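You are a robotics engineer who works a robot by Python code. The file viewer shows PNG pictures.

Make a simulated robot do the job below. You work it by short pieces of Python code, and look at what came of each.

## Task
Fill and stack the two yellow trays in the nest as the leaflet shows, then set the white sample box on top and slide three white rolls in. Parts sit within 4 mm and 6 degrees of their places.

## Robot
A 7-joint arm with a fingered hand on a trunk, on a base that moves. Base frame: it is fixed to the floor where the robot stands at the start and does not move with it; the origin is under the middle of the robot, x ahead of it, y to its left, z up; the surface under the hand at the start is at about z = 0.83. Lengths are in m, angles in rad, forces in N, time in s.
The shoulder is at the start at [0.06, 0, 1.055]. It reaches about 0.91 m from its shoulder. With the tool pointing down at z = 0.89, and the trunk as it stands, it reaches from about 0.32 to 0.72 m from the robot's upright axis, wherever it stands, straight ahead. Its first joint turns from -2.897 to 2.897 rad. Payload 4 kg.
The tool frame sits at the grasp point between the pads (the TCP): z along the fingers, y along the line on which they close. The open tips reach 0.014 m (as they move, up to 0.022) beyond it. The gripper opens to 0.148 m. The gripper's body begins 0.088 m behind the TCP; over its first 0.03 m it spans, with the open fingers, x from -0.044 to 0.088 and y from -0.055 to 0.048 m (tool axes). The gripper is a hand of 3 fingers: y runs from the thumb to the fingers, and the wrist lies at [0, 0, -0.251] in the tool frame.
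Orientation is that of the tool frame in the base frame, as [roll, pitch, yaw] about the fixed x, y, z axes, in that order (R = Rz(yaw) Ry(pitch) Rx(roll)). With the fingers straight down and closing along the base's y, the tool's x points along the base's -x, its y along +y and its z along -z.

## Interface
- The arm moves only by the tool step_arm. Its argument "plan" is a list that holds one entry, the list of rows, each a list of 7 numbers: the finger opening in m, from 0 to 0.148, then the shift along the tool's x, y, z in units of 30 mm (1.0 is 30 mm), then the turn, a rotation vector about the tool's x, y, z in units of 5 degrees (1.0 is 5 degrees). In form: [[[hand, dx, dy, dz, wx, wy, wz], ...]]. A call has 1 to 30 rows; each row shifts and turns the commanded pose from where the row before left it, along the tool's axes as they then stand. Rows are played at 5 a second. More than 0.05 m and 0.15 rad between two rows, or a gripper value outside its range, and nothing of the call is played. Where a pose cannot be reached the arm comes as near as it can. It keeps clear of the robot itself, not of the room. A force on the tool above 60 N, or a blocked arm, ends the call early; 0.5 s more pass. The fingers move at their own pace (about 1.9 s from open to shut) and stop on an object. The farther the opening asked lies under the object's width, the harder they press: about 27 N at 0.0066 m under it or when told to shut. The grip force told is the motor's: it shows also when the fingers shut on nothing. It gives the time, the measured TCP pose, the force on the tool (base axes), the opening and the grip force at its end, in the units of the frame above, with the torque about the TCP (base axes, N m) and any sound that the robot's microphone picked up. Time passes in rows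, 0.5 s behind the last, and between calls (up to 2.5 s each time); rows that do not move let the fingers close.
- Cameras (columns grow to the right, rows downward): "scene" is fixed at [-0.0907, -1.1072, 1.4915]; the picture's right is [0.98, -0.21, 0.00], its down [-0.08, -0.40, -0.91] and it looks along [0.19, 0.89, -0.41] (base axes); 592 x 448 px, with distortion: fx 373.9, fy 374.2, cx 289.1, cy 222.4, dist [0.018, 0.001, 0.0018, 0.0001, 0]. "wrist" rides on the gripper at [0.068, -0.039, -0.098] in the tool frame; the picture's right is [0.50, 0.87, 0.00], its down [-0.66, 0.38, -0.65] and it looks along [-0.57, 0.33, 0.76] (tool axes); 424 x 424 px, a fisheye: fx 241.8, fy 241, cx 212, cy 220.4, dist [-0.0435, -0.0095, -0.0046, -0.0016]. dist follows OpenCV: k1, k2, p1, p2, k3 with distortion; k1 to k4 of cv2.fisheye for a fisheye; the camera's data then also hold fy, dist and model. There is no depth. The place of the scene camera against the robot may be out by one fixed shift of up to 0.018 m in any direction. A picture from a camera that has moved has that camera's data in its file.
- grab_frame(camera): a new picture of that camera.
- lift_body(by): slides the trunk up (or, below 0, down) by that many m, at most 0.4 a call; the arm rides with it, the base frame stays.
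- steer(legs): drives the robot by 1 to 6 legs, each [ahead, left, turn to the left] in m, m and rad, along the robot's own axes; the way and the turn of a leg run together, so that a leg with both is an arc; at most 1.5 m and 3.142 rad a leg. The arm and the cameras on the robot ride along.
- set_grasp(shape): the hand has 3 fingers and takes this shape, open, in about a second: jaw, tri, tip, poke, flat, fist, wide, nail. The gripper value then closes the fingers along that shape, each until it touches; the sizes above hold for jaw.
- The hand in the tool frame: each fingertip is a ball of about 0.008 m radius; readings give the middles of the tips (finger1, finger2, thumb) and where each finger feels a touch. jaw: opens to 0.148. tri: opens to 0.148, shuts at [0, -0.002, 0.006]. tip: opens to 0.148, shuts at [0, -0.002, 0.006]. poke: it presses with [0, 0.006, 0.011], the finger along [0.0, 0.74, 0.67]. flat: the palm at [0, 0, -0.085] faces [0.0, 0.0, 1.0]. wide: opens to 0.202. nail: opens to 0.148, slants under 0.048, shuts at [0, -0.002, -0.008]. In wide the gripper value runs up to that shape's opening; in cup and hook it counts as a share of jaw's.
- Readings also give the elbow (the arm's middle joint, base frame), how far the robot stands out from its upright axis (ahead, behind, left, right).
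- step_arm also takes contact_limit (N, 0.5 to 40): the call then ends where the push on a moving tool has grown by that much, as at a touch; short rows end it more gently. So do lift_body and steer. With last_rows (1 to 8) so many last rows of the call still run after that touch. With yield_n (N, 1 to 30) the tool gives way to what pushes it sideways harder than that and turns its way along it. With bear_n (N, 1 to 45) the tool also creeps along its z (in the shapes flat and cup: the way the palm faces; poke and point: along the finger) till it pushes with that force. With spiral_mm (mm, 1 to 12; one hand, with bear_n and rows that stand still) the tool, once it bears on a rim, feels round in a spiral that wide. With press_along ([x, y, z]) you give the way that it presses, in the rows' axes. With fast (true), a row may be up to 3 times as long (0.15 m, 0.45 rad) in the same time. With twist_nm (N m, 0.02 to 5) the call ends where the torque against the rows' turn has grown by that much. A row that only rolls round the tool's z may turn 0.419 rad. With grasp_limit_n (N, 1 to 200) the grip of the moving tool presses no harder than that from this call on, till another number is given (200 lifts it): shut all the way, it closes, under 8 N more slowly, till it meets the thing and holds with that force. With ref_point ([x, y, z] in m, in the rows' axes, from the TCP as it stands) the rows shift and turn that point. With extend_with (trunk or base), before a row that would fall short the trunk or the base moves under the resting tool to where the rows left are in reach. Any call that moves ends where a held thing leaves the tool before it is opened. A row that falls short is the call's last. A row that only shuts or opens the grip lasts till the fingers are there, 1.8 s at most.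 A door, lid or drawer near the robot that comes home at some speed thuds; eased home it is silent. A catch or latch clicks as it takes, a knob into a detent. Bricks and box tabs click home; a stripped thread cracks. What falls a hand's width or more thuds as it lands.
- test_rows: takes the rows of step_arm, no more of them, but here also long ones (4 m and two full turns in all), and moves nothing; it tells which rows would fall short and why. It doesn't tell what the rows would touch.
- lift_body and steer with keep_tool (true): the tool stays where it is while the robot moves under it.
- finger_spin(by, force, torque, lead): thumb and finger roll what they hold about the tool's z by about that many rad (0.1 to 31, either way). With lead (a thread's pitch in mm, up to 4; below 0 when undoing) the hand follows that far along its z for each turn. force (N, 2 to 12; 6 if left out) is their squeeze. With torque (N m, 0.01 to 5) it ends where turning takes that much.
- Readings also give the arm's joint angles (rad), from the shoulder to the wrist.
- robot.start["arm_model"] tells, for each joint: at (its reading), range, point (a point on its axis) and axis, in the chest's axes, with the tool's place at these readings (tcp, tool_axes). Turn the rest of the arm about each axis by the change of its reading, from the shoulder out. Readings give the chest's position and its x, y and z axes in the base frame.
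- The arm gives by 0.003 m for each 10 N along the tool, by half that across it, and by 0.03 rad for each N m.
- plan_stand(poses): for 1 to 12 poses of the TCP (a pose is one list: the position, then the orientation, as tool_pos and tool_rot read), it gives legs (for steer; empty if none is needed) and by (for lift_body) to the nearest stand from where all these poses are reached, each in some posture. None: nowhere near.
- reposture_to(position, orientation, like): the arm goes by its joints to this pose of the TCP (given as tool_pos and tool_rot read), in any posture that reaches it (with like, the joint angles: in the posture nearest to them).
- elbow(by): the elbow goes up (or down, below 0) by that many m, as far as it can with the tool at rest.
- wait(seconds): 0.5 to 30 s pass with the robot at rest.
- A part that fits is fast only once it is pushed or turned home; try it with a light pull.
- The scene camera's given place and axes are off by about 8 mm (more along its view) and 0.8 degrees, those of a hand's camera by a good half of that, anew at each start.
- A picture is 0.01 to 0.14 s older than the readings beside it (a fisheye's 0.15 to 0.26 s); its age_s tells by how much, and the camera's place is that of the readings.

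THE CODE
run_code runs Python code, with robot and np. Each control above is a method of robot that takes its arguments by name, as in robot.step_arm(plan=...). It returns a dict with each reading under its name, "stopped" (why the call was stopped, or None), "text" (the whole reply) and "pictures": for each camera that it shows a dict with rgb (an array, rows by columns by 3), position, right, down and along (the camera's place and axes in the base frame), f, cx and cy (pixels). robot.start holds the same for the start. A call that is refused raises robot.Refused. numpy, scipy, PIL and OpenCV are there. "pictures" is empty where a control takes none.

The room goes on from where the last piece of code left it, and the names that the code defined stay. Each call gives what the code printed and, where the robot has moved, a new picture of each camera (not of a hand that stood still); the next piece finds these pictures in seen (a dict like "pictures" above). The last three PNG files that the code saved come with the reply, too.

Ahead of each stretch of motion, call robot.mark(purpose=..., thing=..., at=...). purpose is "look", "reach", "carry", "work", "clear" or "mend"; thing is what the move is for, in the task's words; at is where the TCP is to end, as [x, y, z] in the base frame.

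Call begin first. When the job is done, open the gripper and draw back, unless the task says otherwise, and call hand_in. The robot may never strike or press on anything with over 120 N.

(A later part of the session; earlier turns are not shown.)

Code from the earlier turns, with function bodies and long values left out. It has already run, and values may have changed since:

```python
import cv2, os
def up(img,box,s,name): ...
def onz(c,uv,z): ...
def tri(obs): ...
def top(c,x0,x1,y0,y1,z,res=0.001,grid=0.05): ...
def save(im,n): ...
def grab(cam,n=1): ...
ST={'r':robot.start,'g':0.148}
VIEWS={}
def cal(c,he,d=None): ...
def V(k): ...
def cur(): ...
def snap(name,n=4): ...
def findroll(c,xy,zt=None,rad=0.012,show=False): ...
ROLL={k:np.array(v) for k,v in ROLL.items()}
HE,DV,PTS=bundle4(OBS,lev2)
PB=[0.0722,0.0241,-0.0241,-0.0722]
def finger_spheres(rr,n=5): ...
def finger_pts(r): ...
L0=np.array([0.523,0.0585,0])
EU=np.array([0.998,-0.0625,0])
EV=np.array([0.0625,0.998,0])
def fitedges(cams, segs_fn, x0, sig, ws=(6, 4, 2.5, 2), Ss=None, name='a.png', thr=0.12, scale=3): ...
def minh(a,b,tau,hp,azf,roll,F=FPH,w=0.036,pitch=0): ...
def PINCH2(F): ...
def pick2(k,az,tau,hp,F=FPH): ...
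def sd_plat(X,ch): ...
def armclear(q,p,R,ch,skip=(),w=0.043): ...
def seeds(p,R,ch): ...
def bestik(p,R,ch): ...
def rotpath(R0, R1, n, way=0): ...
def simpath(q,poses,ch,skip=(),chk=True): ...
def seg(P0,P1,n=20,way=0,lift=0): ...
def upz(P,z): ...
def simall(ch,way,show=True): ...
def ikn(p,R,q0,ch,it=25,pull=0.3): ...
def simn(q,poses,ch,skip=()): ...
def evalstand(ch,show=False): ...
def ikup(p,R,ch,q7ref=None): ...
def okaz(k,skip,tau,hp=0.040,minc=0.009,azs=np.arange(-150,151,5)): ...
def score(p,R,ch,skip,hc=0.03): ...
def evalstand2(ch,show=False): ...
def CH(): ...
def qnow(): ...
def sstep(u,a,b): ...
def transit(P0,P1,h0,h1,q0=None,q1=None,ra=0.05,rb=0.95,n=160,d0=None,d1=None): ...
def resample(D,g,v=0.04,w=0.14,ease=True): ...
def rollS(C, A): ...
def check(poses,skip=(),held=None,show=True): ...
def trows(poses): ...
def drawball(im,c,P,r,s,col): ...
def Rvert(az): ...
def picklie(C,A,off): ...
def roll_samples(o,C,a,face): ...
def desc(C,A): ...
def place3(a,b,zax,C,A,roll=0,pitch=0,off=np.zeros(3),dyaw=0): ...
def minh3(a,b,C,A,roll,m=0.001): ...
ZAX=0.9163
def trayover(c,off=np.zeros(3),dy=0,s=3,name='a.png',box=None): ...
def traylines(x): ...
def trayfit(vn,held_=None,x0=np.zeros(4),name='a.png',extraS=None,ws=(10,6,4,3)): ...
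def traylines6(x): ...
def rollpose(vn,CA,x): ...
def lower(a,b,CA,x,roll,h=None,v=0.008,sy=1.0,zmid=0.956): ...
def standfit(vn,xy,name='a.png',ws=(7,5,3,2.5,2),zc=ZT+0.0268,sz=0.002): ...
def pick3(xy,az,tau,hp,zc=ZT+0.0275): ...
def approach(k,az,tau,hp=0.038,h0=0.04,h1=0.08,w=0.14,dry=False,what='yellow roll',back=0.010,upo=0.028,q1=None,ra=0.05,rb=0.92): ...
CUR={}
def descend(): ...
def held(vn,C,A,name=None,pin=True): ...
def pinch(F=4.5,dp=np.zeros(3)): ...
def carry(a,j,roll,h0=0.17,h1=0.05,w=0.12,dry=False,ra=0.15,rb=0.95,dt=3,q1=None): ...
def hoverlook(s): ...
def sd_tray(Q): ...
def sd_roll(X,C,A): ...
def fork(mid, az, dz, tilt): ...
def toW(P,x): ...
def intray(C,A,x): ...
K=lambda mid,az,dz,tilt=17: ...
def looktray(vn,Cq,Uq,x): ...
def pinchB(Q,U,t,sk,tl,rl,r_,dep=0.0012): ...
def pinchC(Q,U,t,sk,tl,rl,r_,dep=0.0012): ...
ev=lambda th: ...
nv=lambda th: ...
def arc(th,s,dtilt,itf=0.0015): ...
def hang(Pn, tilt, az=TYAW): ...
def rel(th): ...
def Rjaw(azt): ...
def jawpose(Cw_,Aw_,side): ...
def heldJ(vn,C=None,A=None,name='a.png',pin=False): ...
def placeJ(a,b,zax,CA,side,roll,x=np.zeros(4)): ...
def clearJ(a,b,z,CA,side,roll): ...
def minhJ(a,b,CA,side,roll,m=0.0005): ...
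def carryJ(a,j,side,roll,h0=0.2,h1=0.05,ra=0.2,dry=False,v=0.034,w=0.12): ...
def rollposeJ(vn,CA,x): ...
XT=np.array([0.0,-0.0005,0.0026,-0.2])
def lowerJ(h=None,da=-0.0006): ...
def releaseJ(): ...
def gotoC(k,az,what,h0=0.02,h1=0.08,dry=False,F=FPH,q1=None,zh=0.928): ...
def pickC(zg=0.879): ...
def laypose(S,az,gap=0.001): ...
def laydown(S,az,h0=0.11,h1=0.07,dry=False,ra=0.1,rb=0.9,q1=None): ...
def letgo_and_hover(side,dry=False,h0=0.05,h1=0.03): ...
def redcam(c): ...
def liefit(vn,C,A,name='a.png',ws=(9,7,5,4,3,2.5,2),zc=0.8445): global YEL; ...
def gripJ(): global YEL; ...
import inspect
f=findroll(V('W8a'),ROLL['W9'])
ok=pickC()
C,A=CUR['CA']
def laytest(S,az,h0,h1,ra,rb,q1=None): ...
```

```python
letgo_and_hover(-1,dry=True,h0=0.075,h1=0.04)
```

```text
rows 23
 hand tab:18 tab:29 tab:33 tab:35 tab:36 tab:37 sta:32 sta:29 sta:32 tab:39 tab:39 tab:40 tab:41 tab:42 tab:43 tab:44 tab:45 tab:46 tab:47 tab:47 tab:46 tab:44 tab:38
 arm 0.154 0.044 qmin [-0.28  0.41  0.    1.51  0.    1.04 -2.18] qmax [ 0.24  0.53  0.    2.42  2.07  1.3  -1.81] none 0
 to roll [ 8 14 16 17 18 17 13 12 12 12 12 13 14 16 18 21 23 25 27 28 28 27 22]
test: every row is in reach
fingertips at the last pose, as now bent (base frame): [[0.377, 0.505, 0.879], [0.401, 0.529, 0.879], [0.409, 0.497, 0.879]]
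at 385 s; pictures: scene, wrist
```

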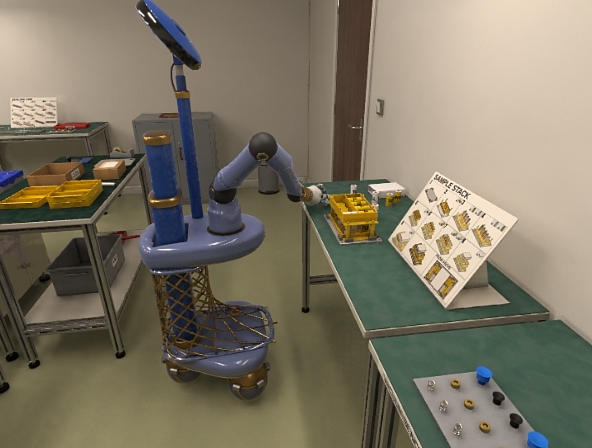

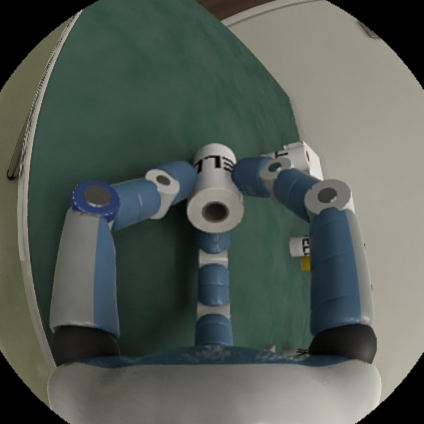

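```python
print(ST['r']['text'][:900])
letgo_and_hover(-1,h0=0.075,h1=0.04)
```

```text
time_s: 385.4
tool_pos: [0.3903, 0.491, 0.8623]
tool_rot: [2.221, -0.939, 1.806]
contact_force: [0.5, -0.1, -0.4]
ft_torque: [0.04, 0.0, -0.01]
gripper_width: 0.0249
grasp_force: 10.2
shape: jaw
fingertips: [[0.0173, 0.01, 0.0051], [-0.0171, 0.0096, 0.0053], [0.0005, -0.0186, 0.0049]]
touch: [[0.013, 0.0079, 0.0053], [-0.0125, 0.009, 0.0056], [0.0003, -0.0134, 0.0049]]
joint angles: [1.091, 0.801, 1.035, 2.419, 2.224, 0.529, -2.346]
elbow: [0.0746, 0.1647, 1.1918]
joints allow a turn about the tool's z of: [6.109, -0.873]
trunk travel left (down, up): [-0.406, 0.184]
robot x, y, heading: [-0.1315, 0.3805, 0.009]
stands out: [0.551, 0.307, 0.327, 0.301]
chest position: [-0.1318, 0.3768, 0.9709]
chest axes: [[1.0, 0.0062, -0.0001], [-0.0062, 1.0, 0.0001], [0.0001, -0.0001, 1.0]]
rows 23
 hand tab:18 tab:29 tab:33 tab:35 tab:36 tab:37 sta:32 sta:29 sta:32 tab:39 tab:39 tab:40 tab:41 tab:42 tab:43 tab:44 tab:45 tab:46 tab:47 tab:47 tab:46 tab:44 tab:38
 arm 0.154 0.044 qmin [-0.28  0.41  0.    1.51  0.    1.04 -2.18] qmax [ 0.24  0.53  0.    2.42  2.07  1.3  -1.81] none 0
 to roll [ 8 14 16 17 18 17 13 12 12 12 12 13 14 16 18 21 23 25 27 28 28 27 22]
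t 392.0 pos [0.3969, 0.5101, 0.8839] rot [3.141, -0.001, -2.361] F [0.7, -0.3, 0.0] w 0.0538 gf 0.0 stop None
   | mean force: [0.16, -0.14, -0.43]
   | joints allow a turn about the tool's z of: [5.236, -1.745]
   err mm [-0.4 -0.4 -0.4] deg [-0.02  0.06 -0.28]
fit n 109 inl 105 med 0.24
fit n 109 inl 105 med 0.23
W8q lying at [0.4023 0.4973 0.8446] az 44.6
moved [-1.1 -6.2  0.1] [ 0.234  0.557  0.705  1.599 -0.389  1.131 -1.78 ]
at 392 s; pictures: scene, wrist, a.png
```

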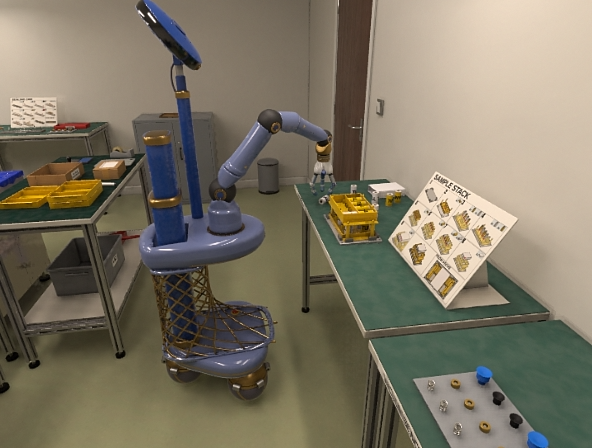

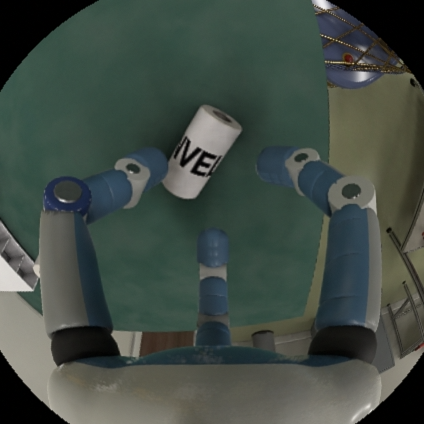

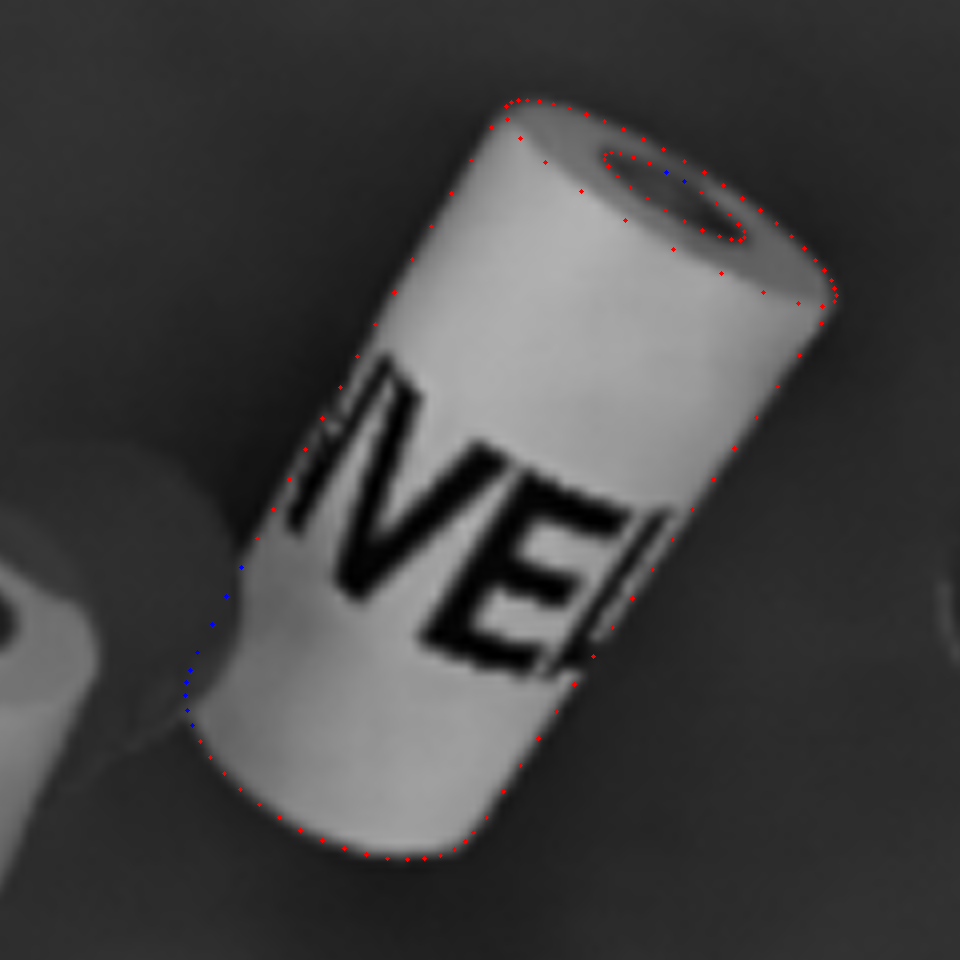

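```python
snap('W8q2'); L2_=liefit('W8q2',*CUR['L']); print(np.round((L2_[0]-CUR['L'][0])*1000,1)); CUR['L']=L2_
ok=gripJ(); print(ok)
CA0=CUR['CA']
for rl in (10,20,25,30,35,40): print(rl, round((minhJ(-0.032,PB[0],CA0,-1,rl)-ZAX)*1000,1))
carryJ(-0.032,0,-1,30,h0=0.19,h1=0.06,dry=True)
```

```text
fit n 108 inl 104 med 0.25
fit n 108 inl 104 med 0.23
W8q2 lying at [0.4022 0.4973 0.8446] az 44.6
[-0. -0.  0.]
t 394.6 pos [0.3961, 0.5037, 0.8492] rot [3.141, -0.001, -2.361] F [-0.3, 0.4, -0.4] w 0.0367 gf 5.5 stop None
   | mean force: [-0.08, 0.21, -0.11]
   | touch: [[0.0156, 0.0059, 0.0037], [-0.0167, 0.0055, 0.005], [0.0003, -0.0219, 0.0067]]
   | joints allow a turn about the tool's z of: [5.934, -1.745]
   err mm [-0.1 -0.7 -1.2] deg [-0.02  0.06  0.11]
[[0.0158, 0.0119, 0.0038], [-0.0172, 0.0117, 0.0037], [0.0004, -0.0274, 0.0061]]
fit n 110 inl 106 med 0.24
fit n 110 inl 107 med 0.24
in hand [ 1.2 -9.1  5.2] yaw -0.5 tilt 0.4
True
10 27.5
20 22.5
25 20.0
30 18.0
35 16.0
40 14.0
rows 14
 hand tab:22 tab:54 tab:85 tab:111 sta:111 sta:98 sta:82 sta:68 sta:57 sta:49 sta:44 sta:37 sta:27 sta:24
 roll tab:17 tab:49 tab:80 tab:107 sta:109 sta:99 sta:86 sta:75 sta:66 sta:57 sta:47 sta:35 sta:17 sta:8
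 arm 0.218 0.212 qmin [-0.26  0.39  0.    1.2   0.    1.04 -2.12] qmax [ 0.45  0.51  0.    1.62  0.48  1.65 -1.96] none 0
test: every row is in reach
fingertips at the last pose, as now bent (base frame): [[0.383, 0.289, 0.978], [0.416, 0.287, 0.978], [0.397, 0.254, 0.956]]
at 395 s; pictures: scene, wrist, a.png
```

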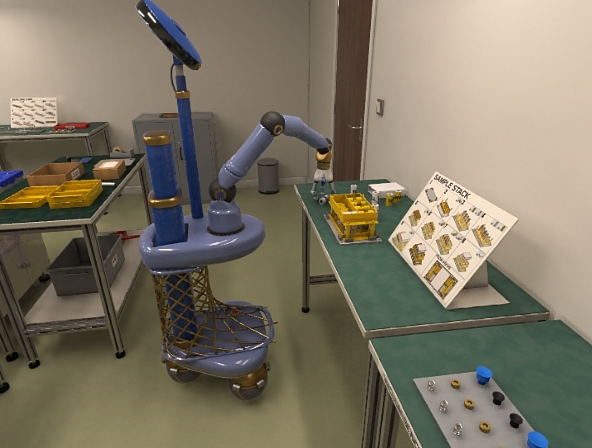

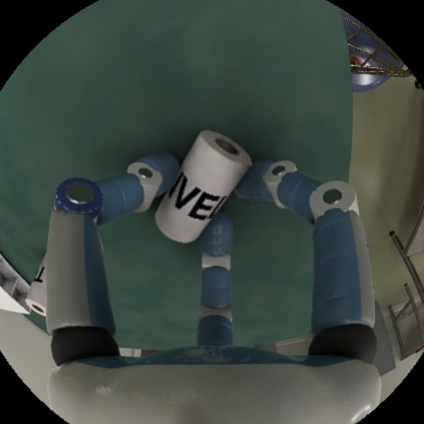

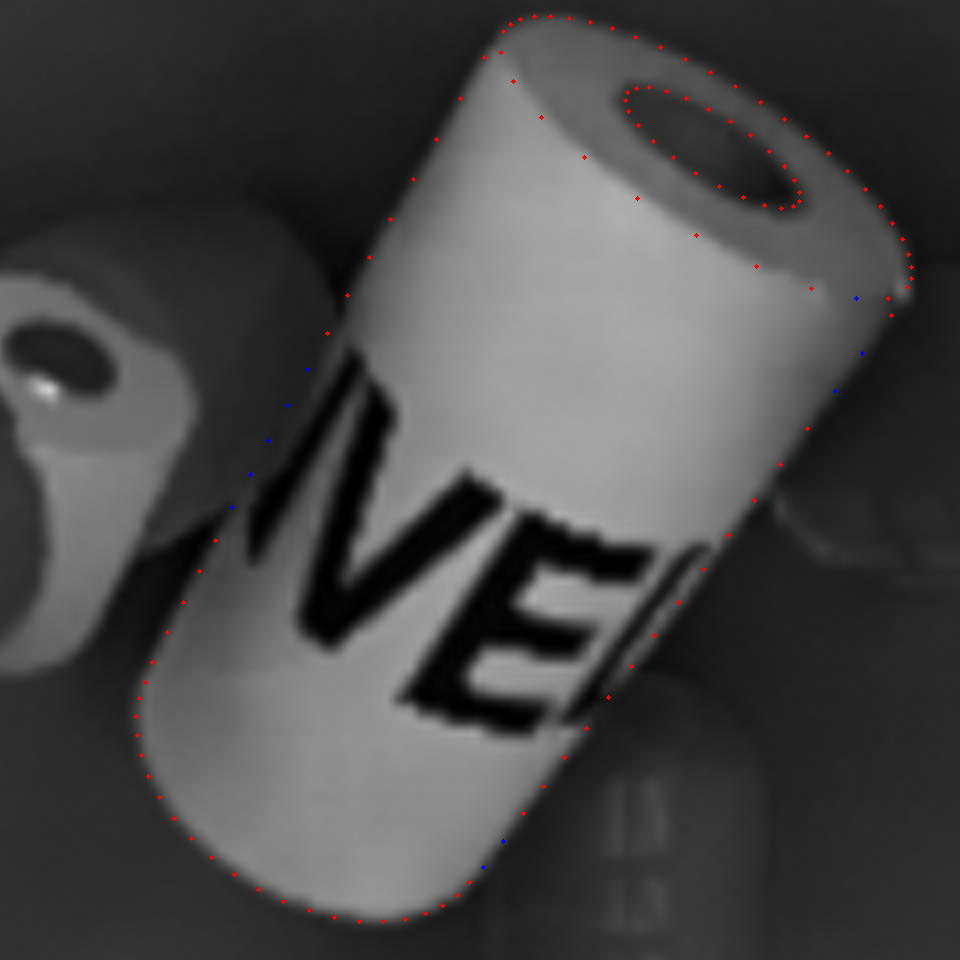

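```python
carryJ(-0.032,0,-1,28,h0=0.15,h1=0.06)
```

```text
rows 13
 hand tab:22 tab:55 tab:84 tab:107 sta:93 sta:79 sta:62 sta:49 sta:41 sta:39 sta:36 sta:27 sta:24
 roll tab:17 tab:50 tab:79 tab:102 sta:94 sta:82 sta:68 sta:57 sta:49 sta:41 sta:34 sta:17 sta:8
 arm 0.219 0.216 qmin [-0.26  0.4   0.    1.24  0.    1.04 -2.13] qmax [ 0.44  0.5   0.    1.62  0.45  1.61 -1.96] none 0
t 397.9 pos [0.3966, 0.2758, 0.9741] rot [2.654, -0.011, 3.086] F [0.1, 0.0, -0.3] w 0.036 gf 5.8 stop None
   | mean force: [0.27, -0.33, -0.35]
   | touch: [[0.0164, 0.0055, 0.0038], [-0.0172, 0.006, 0.0056], [0.0001, -0.0229, 0.0062]]
   | joints allow a turn about the tool's z of: [5.236, -2.094]
   err mm [-2.3 -0.1 -0.3] deg [-0.06  0.1   0.36]
[[0.0158, 0.0119, 0.0038], [-0.0172, 0.0117, 0.0037], [0.0004, -0.0274, 0.0061]] [ 0.826  0.559  0.585  1.344  0.176  1.449 -1.833]
fit n 105 inl 100 med 0.25
fit n 107 inl 103 med 0.25
W8s in hand [ 1.2 -9.5  5.2] yaw -0.3 tilt -0.6
tray [-1.8  0.1  1.8] -0.11 sd [0.1 0.7 0.2] n 44 inl 42 med 0.24
roll in tray: a -32.3 b 71.1 above seat 47.0 | yaw 0.5 pitch -1.0
at 398 s; pictures: scene, wrist, b.png, a.png
```

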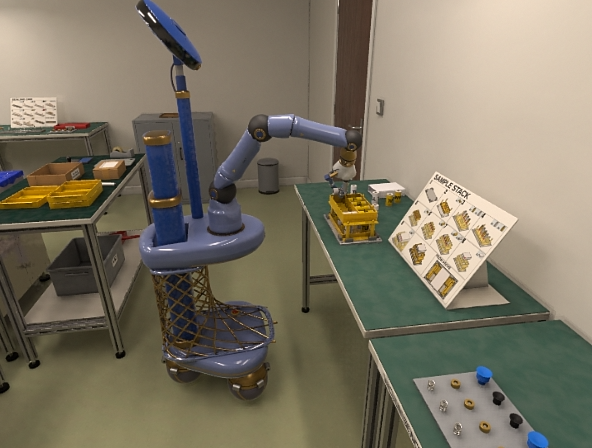

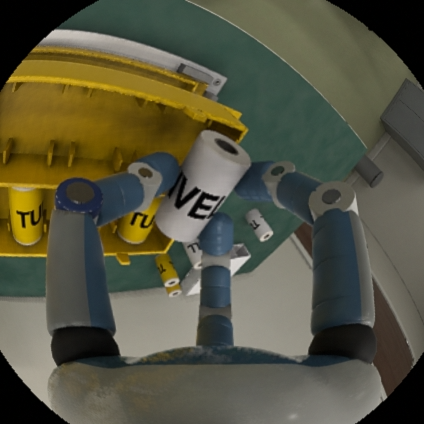

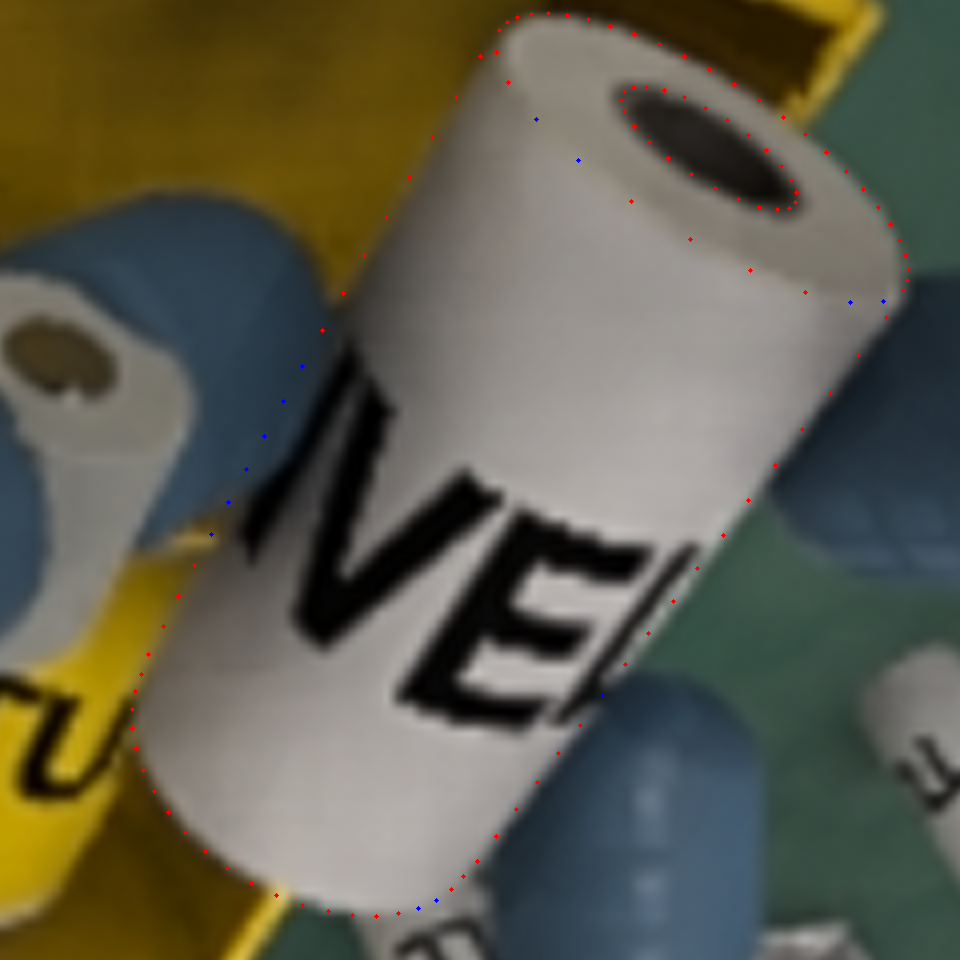

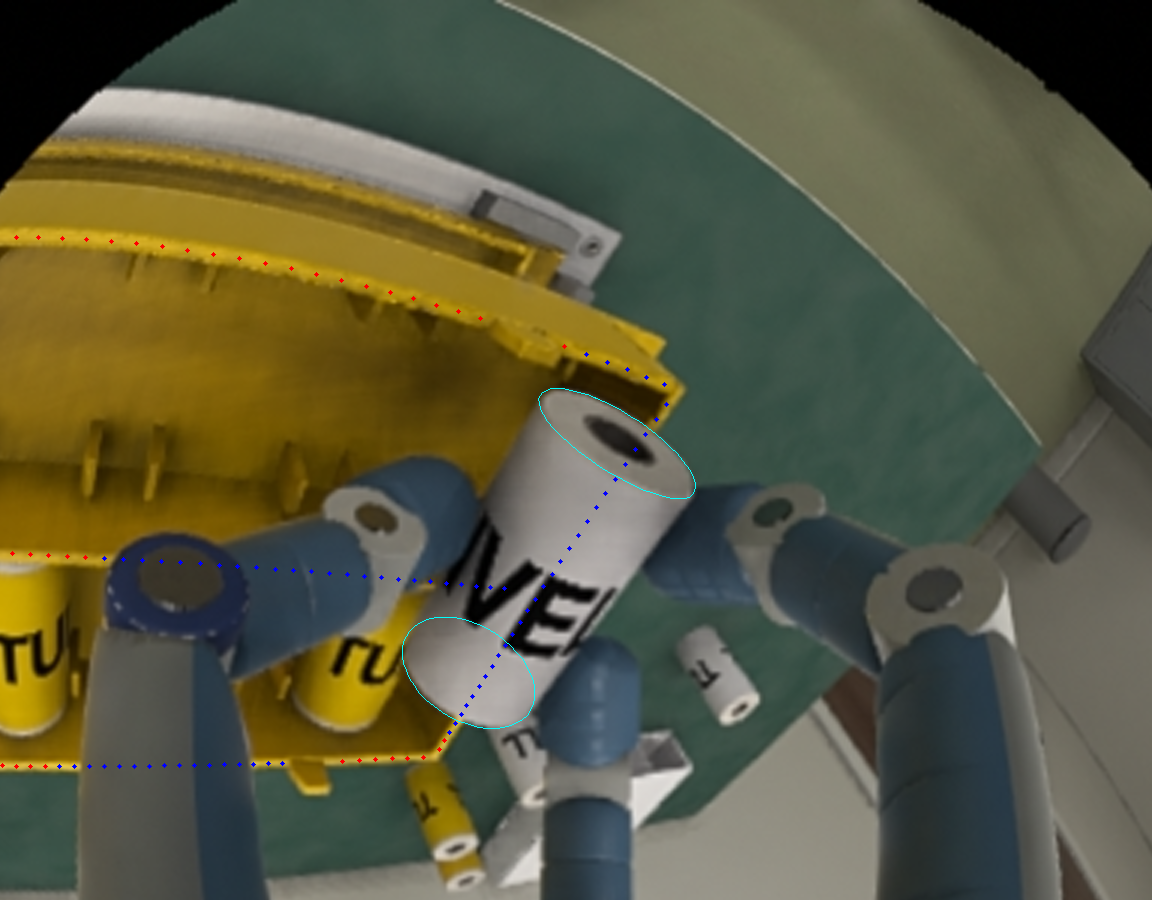

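```python
CUR['CA']=CA0; CUR['x']=0.8*CUR['x']+0.2*XT; r=lowerJ(h=ZAX+0.020,da=-0.0003)
```

```text
release over seat 20.0
t 399.9 pos [0.3977, 0.2751, 0.9474] rot [2.656, -0.004, 3.077] F [-0.2, -0.4, -0.6] w 0.0357 gf 6.4 stop None
   | mean force: [0.06, 0.01, -0.35]
   | touch: [[0.0153, 0.0065, 0.0041], [-0.0168, 0.0061, 0.0046], [0.0002, -0.0232, 0.0063]]
   | joints allow a turn about the tool's z of: [5.236, -1.92]
   err mm [ 0.7 -1.3  0.3] deg [-0.18  0.01 -0.23]
tray [-1.5 -0.9  2.1] -0.03 sd [0.1 0.5 0.2] n 45 inl 41 med 0.02
roll in tray: a -31.4 b 71.9 above seat 20.2 | yaw -0.3 pitch 0.0
at 400 s; pictures: scene, wrist, a.png
```

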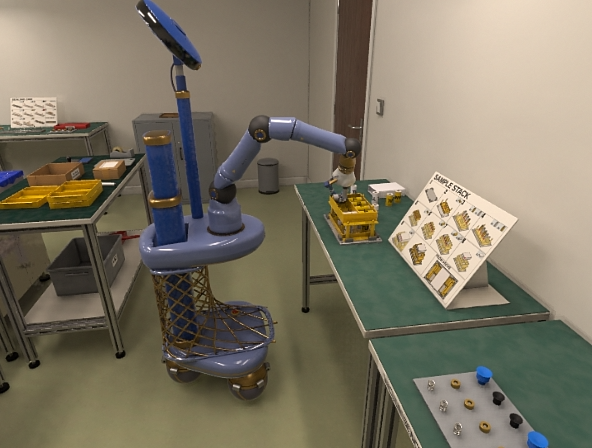

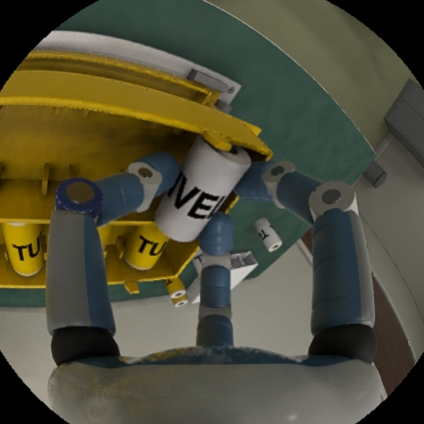

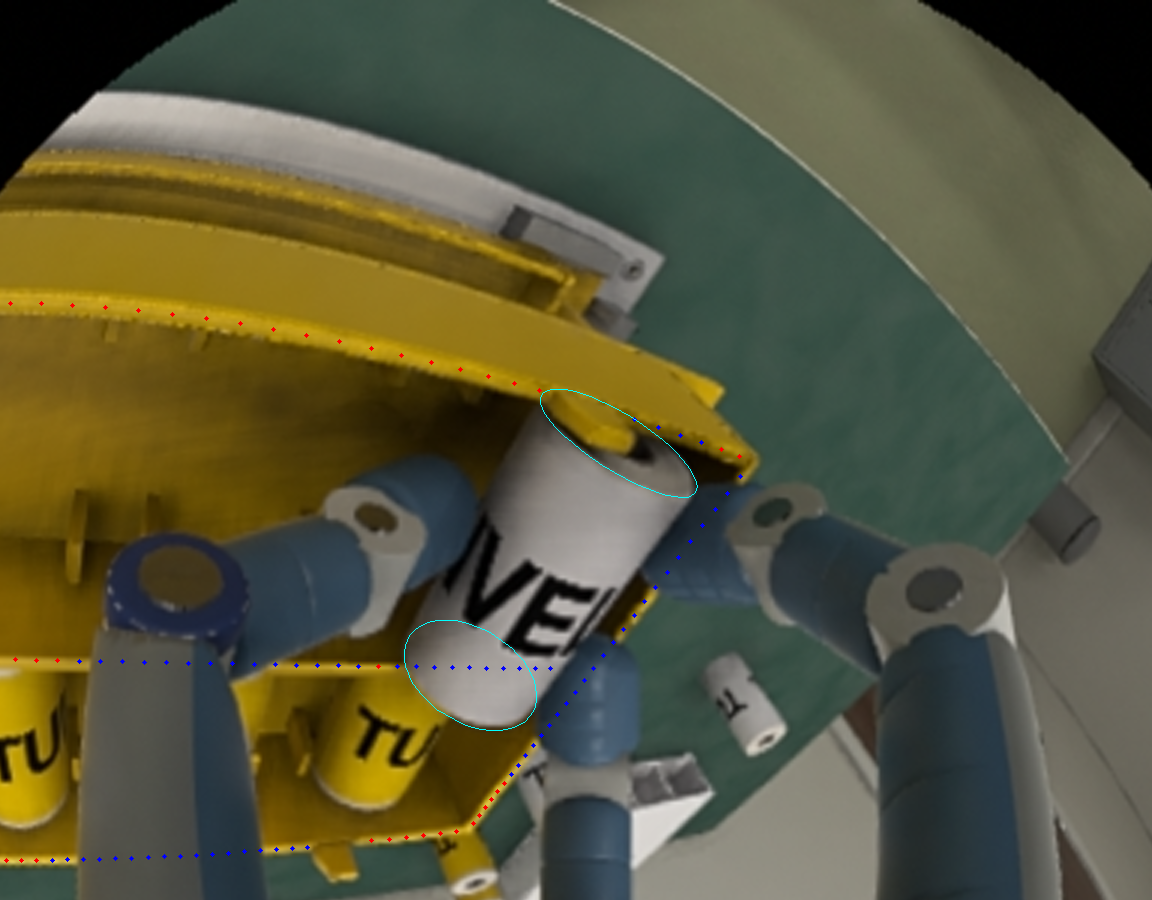

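```python
releaseJ(); print(qnow(), cur()[0], CH())
```

```text
tray [-0.1  0.2  6.7] -0.29 sd [0.1 0.3 0.3] n 86 inl 86 med 0.25
[ 0.827  0.548  0.583  1.307  0.183  1.482 -1.824] [0.3967 0.2708 0.9897] [-0.1318  0.3768  0.9705]
at 403 s; pictures: scene, wrist, c.png
```

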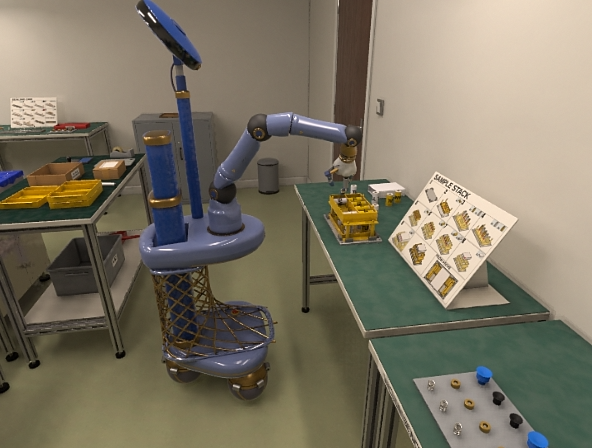

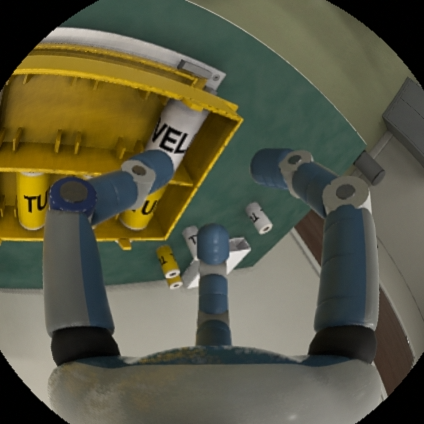

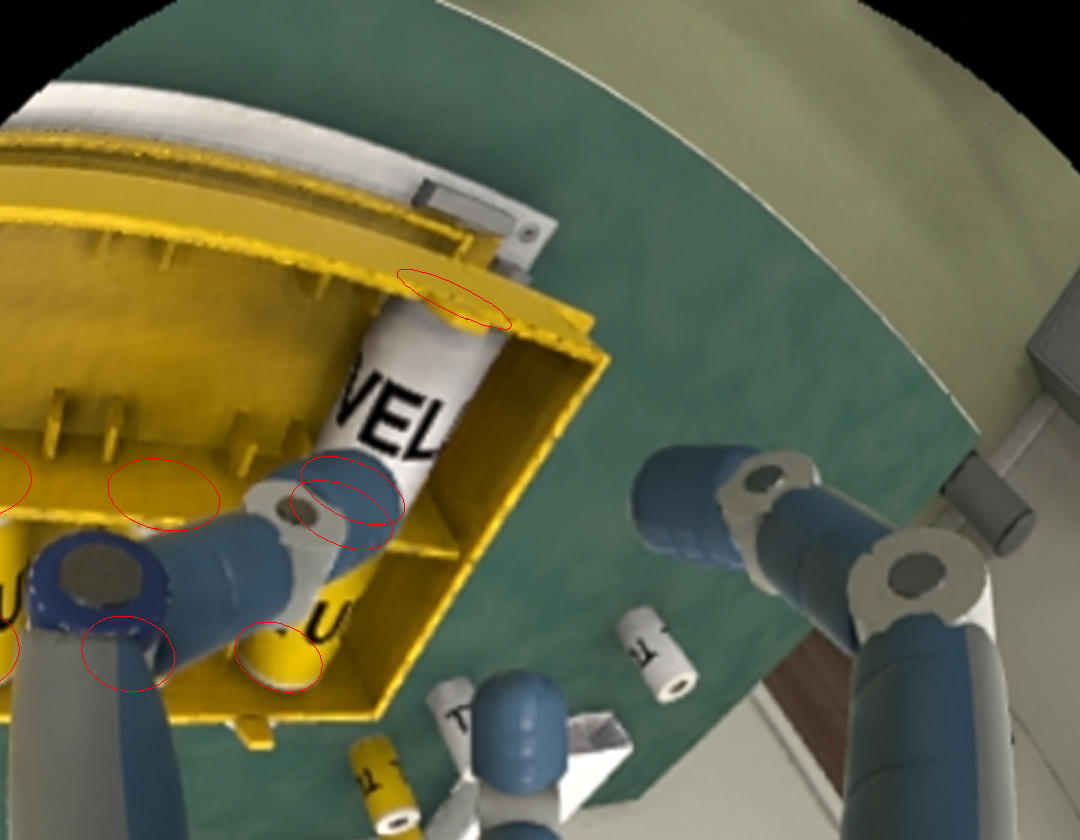

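```python
ims=[]
for k in ('W8a','W8g','W5a','Y7a'):
    c=V(k); im=top(c,0.62,0.86,0.38,0.64,0.866,res=0.0005); cv2.putText(im,k,(200,60),0,0.8,(0,255,255),2); ims.append(im)
save(np.vstack([np.hstack(ims[:2]),np.hstack(ims[2:])]),'a.png')
up(VIEWS['W8a']['rgb'],(300,0,424,230),5,'b.png')
print(L0,EU,EV)
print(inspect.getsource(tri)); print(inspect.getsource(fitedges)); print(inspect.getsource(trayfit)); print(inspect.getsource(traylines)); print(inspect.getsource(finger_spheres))
```

```text
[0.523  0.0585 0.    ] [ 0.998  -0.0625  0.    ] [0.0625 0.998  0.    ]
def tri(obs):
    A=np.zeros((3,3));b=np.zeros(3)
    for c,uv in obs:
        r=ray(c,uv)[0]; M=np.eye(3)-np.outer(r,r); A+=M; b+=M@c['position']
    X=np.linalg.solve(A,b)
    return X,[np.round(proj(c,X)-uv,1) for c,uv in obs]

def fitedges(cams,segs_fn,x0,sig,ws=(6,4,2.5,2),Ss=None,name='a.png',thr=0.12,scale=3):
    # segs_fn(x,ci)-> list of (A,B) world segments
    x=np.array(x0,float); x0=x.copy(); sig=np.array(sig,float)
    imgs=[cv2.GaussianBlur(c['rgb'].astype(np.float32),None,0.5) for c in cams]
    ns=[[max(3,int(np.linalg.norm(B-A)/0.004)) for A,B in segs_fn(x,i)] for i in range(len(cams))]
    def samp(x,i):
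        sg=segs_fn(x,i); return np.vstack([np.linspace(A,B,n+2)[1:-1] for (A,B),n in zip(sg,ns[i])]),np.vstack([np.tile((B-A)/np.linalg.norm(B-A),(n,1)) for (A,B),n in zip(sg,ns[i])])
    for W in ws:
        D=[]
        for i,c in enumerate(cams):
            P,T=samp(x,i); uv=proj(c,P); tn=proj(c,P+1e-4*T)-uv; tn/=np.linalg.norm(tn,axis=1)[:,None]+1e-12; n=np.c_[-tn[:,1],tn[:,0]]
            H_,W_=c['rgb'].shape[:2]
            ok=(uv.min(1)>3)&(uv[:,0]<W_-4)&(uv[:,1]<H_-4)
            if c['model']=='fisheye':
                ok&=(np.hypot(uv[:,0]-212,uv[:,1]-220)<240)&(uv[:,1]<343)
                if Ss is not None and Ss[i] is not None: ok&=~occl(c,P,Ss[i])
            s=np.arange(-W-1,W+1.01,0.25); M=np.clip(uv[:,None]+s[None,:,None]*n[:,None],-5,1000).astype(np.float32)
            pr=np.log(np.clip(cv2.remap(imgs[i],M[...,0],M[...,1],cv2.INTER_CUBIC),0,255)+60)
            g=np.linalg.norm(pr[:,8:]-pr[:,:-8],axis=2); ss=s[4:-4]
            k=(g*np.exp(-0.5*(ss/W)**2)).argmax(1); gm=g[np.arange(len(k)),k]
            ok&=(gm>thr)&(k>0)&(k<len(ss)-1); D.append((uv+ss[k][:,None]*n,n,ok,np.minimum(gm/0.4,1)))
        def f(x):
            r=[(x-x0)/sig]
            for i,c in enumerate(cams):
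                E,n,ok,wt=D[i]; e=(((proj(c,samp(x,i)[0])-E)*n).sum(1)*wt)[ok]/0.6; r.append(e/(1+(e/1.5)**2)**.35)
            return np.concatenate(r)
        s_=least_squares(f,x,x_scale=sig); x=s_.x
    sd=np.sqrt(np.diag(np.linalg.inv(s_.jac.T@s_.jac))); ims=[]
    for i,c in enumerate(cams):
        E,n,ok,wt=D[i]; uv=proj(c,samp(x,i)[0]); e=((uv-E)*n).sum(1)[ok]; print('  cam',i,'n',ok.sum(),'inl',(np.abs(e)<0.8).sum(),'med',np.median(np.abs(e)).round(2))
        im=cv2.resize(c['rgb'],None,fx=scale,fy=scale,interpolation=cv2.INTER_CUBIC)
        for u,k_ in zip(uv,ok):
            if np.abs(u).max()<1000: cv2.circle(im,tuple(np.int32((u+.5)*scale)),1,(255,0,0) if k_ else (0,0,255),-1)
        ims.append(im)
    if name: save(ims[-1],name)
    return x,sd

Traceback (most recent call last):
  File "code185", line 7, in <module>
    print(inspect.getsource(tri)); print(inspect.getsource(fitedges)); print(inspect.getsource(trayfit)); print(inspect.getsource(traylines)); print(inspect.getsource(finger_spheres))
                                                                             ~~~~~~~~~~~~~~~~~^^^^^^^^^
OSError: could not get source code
at 403 s; pictures: a.png, b.png
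```

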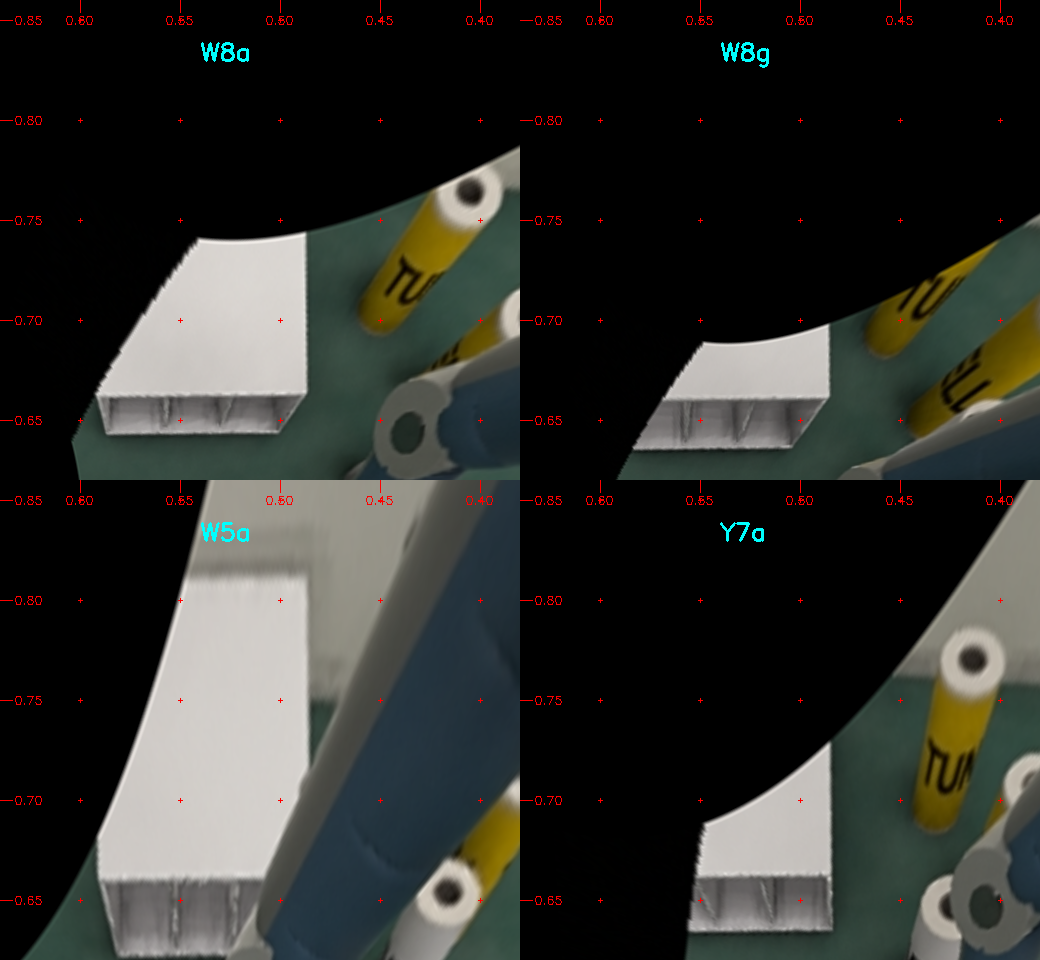

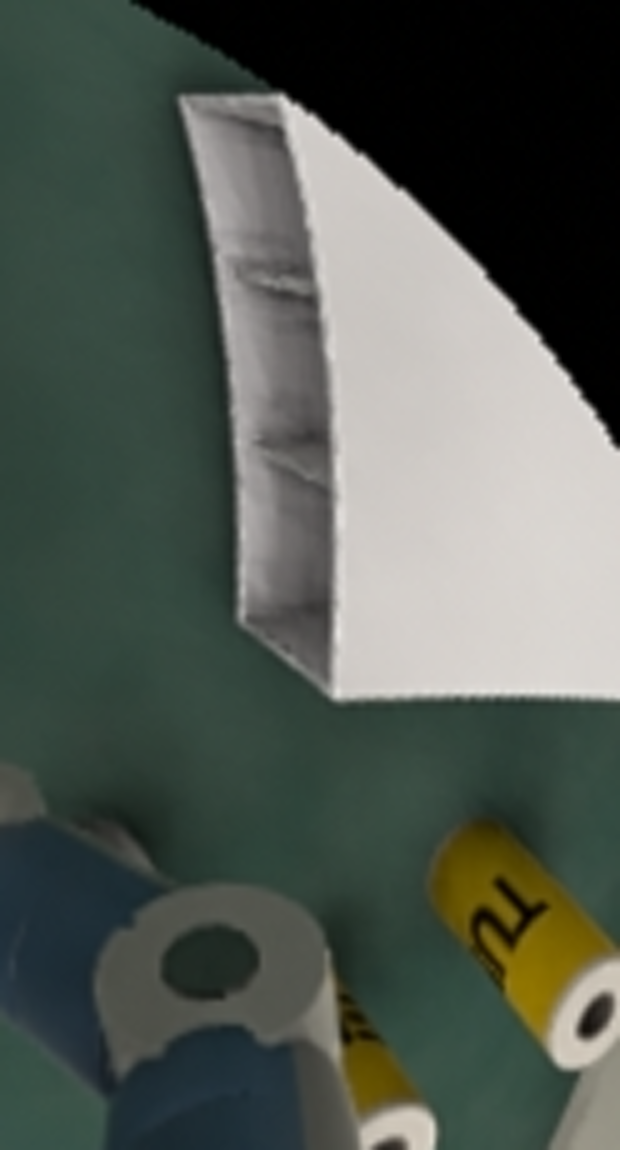

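```python
sc=cal(VIEWS['S0'],HE); cs=dict(sc); cs['rgb']=grab('scene',6)['rgb']
up(cs['rgb'],(140,170,400,420),4,'a.png')
print('leg foot',onz(sc,[305.5,312],0.0), 'table corner',onz(sc,[295,184],0.83), onz(sc,[365,334],0.83))
for uv in ([277,322],[268,345],[250,306],[255,368],[165,355]): print(uv,[np.round(onz(sc,uv,z)[0],3) for z in(0.15,0.25,0.3)])
for r_ in (0.02,0.06,0.07,0.082): print(r_,np.round(np.array(finger_pts(r_))*1000,1))
print([ (j['range']) for j in robot.start['arm_model']['joints']] if 'joints' in robot.start['arm_model'] else robot.start['arm_model'])
```

```text
leg foot [[ 0.379   0.7438 -0.    ]] table corner [[0.3254 0.7861 0.83  ]] [[ 0.2441 -0.406   0.83  ]]
[277, 322] [array([0.161, 0.507, 0.15 ]), array([0.142, 0.387, 0.25 ]), array([0.133, 0.326, 0.3  ])]
[268, 345] [array([0.087, 0.346, 0.15 ]), array([0.074, 0.237, 0.25 ]), array([0.068, 0.183, 0.3  ])]
[250, 306] [array([0.033, 0.679, 0.15 ]), array([0.024, 0.545, 0.25 ]), array([0.019, 0.479, 0.3  ])]
[255, 368] [array([0.006, 0.211, 0.15 ]), array([-0.001,  0.113,  0.25 ]), array([-0.004,  0.064,  0.3  ])]
[165, 355] [array([-0.41 ,  0.387,  0.15 ]), array([-0.386,  0.275,  0.25 ]), array([-0.374,  0.219,  0.3  ])]
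0.02 [[ 36.  -88. ]
 [ 51.4 -40.2]
 [ 31.7 -12.2]
 [ 24.    6. ]]
0.06 [[ 36.  -88. ]
 [ 61.9 -44.9]
 [ 62.  -13.8]
 [ 64.    6. ]]
0.07 [[ 36.  -88. ]
 [ 63.7 -45.9]
 [ 69.5 -14.2]
 [ 74.    6. ]]
0.082 [[ 36.  -88. ]
 [ 65.8 -47. ]
 [ 78.5 -14.7]
 [ 86.    6. ]]
{'at': [0.05794, -0.19129, -0.10961, 1.8017, -0.02077, 1.52996, -1.73556], 'range': [[-2.86234, 2.86234], [-1.46608, 2.05949], [-2.56563, 2.56563], [0.03491, 2.56563], [-2.86234, 2.86234], [-2.00713, 2.00713], [-3.00197, 3.00197]], 'point': [[0.06, -0.0001, -0.1617], [0.06, -0.0001, 0.0002], [0.0408, 0.001, 0.0993], [0.0314, -0.0024, 0.3376], [0.1348, -0.0204, 0.3698], [0.3515, -0.0564, 0.3608], [0.3515, -0.0564, 0.2908]], 'axis': [[0.0, 0.0001, -1.0], [0.0579, 0.9983, 0.0001], [-0.1899, 0.011, 0.9818], [0.1647, 0.9861, 0.0208], [0.9857, -0.1638, -0.0407], [0.1639, 0.9865, 0.0001], [0.0, 0.0001, -1.0]], 'slides': [False, False, False, False, False, False, False], 'tcp': [0.3516, -0.0564, 0.1102], 'tool_axes': [[-1.0, -0.0001, 0.0], [-0.0001, 1.0, 0.0001], [0.0, 0.0001, -1.0]]}
at 403 s; pictures: a.png
```

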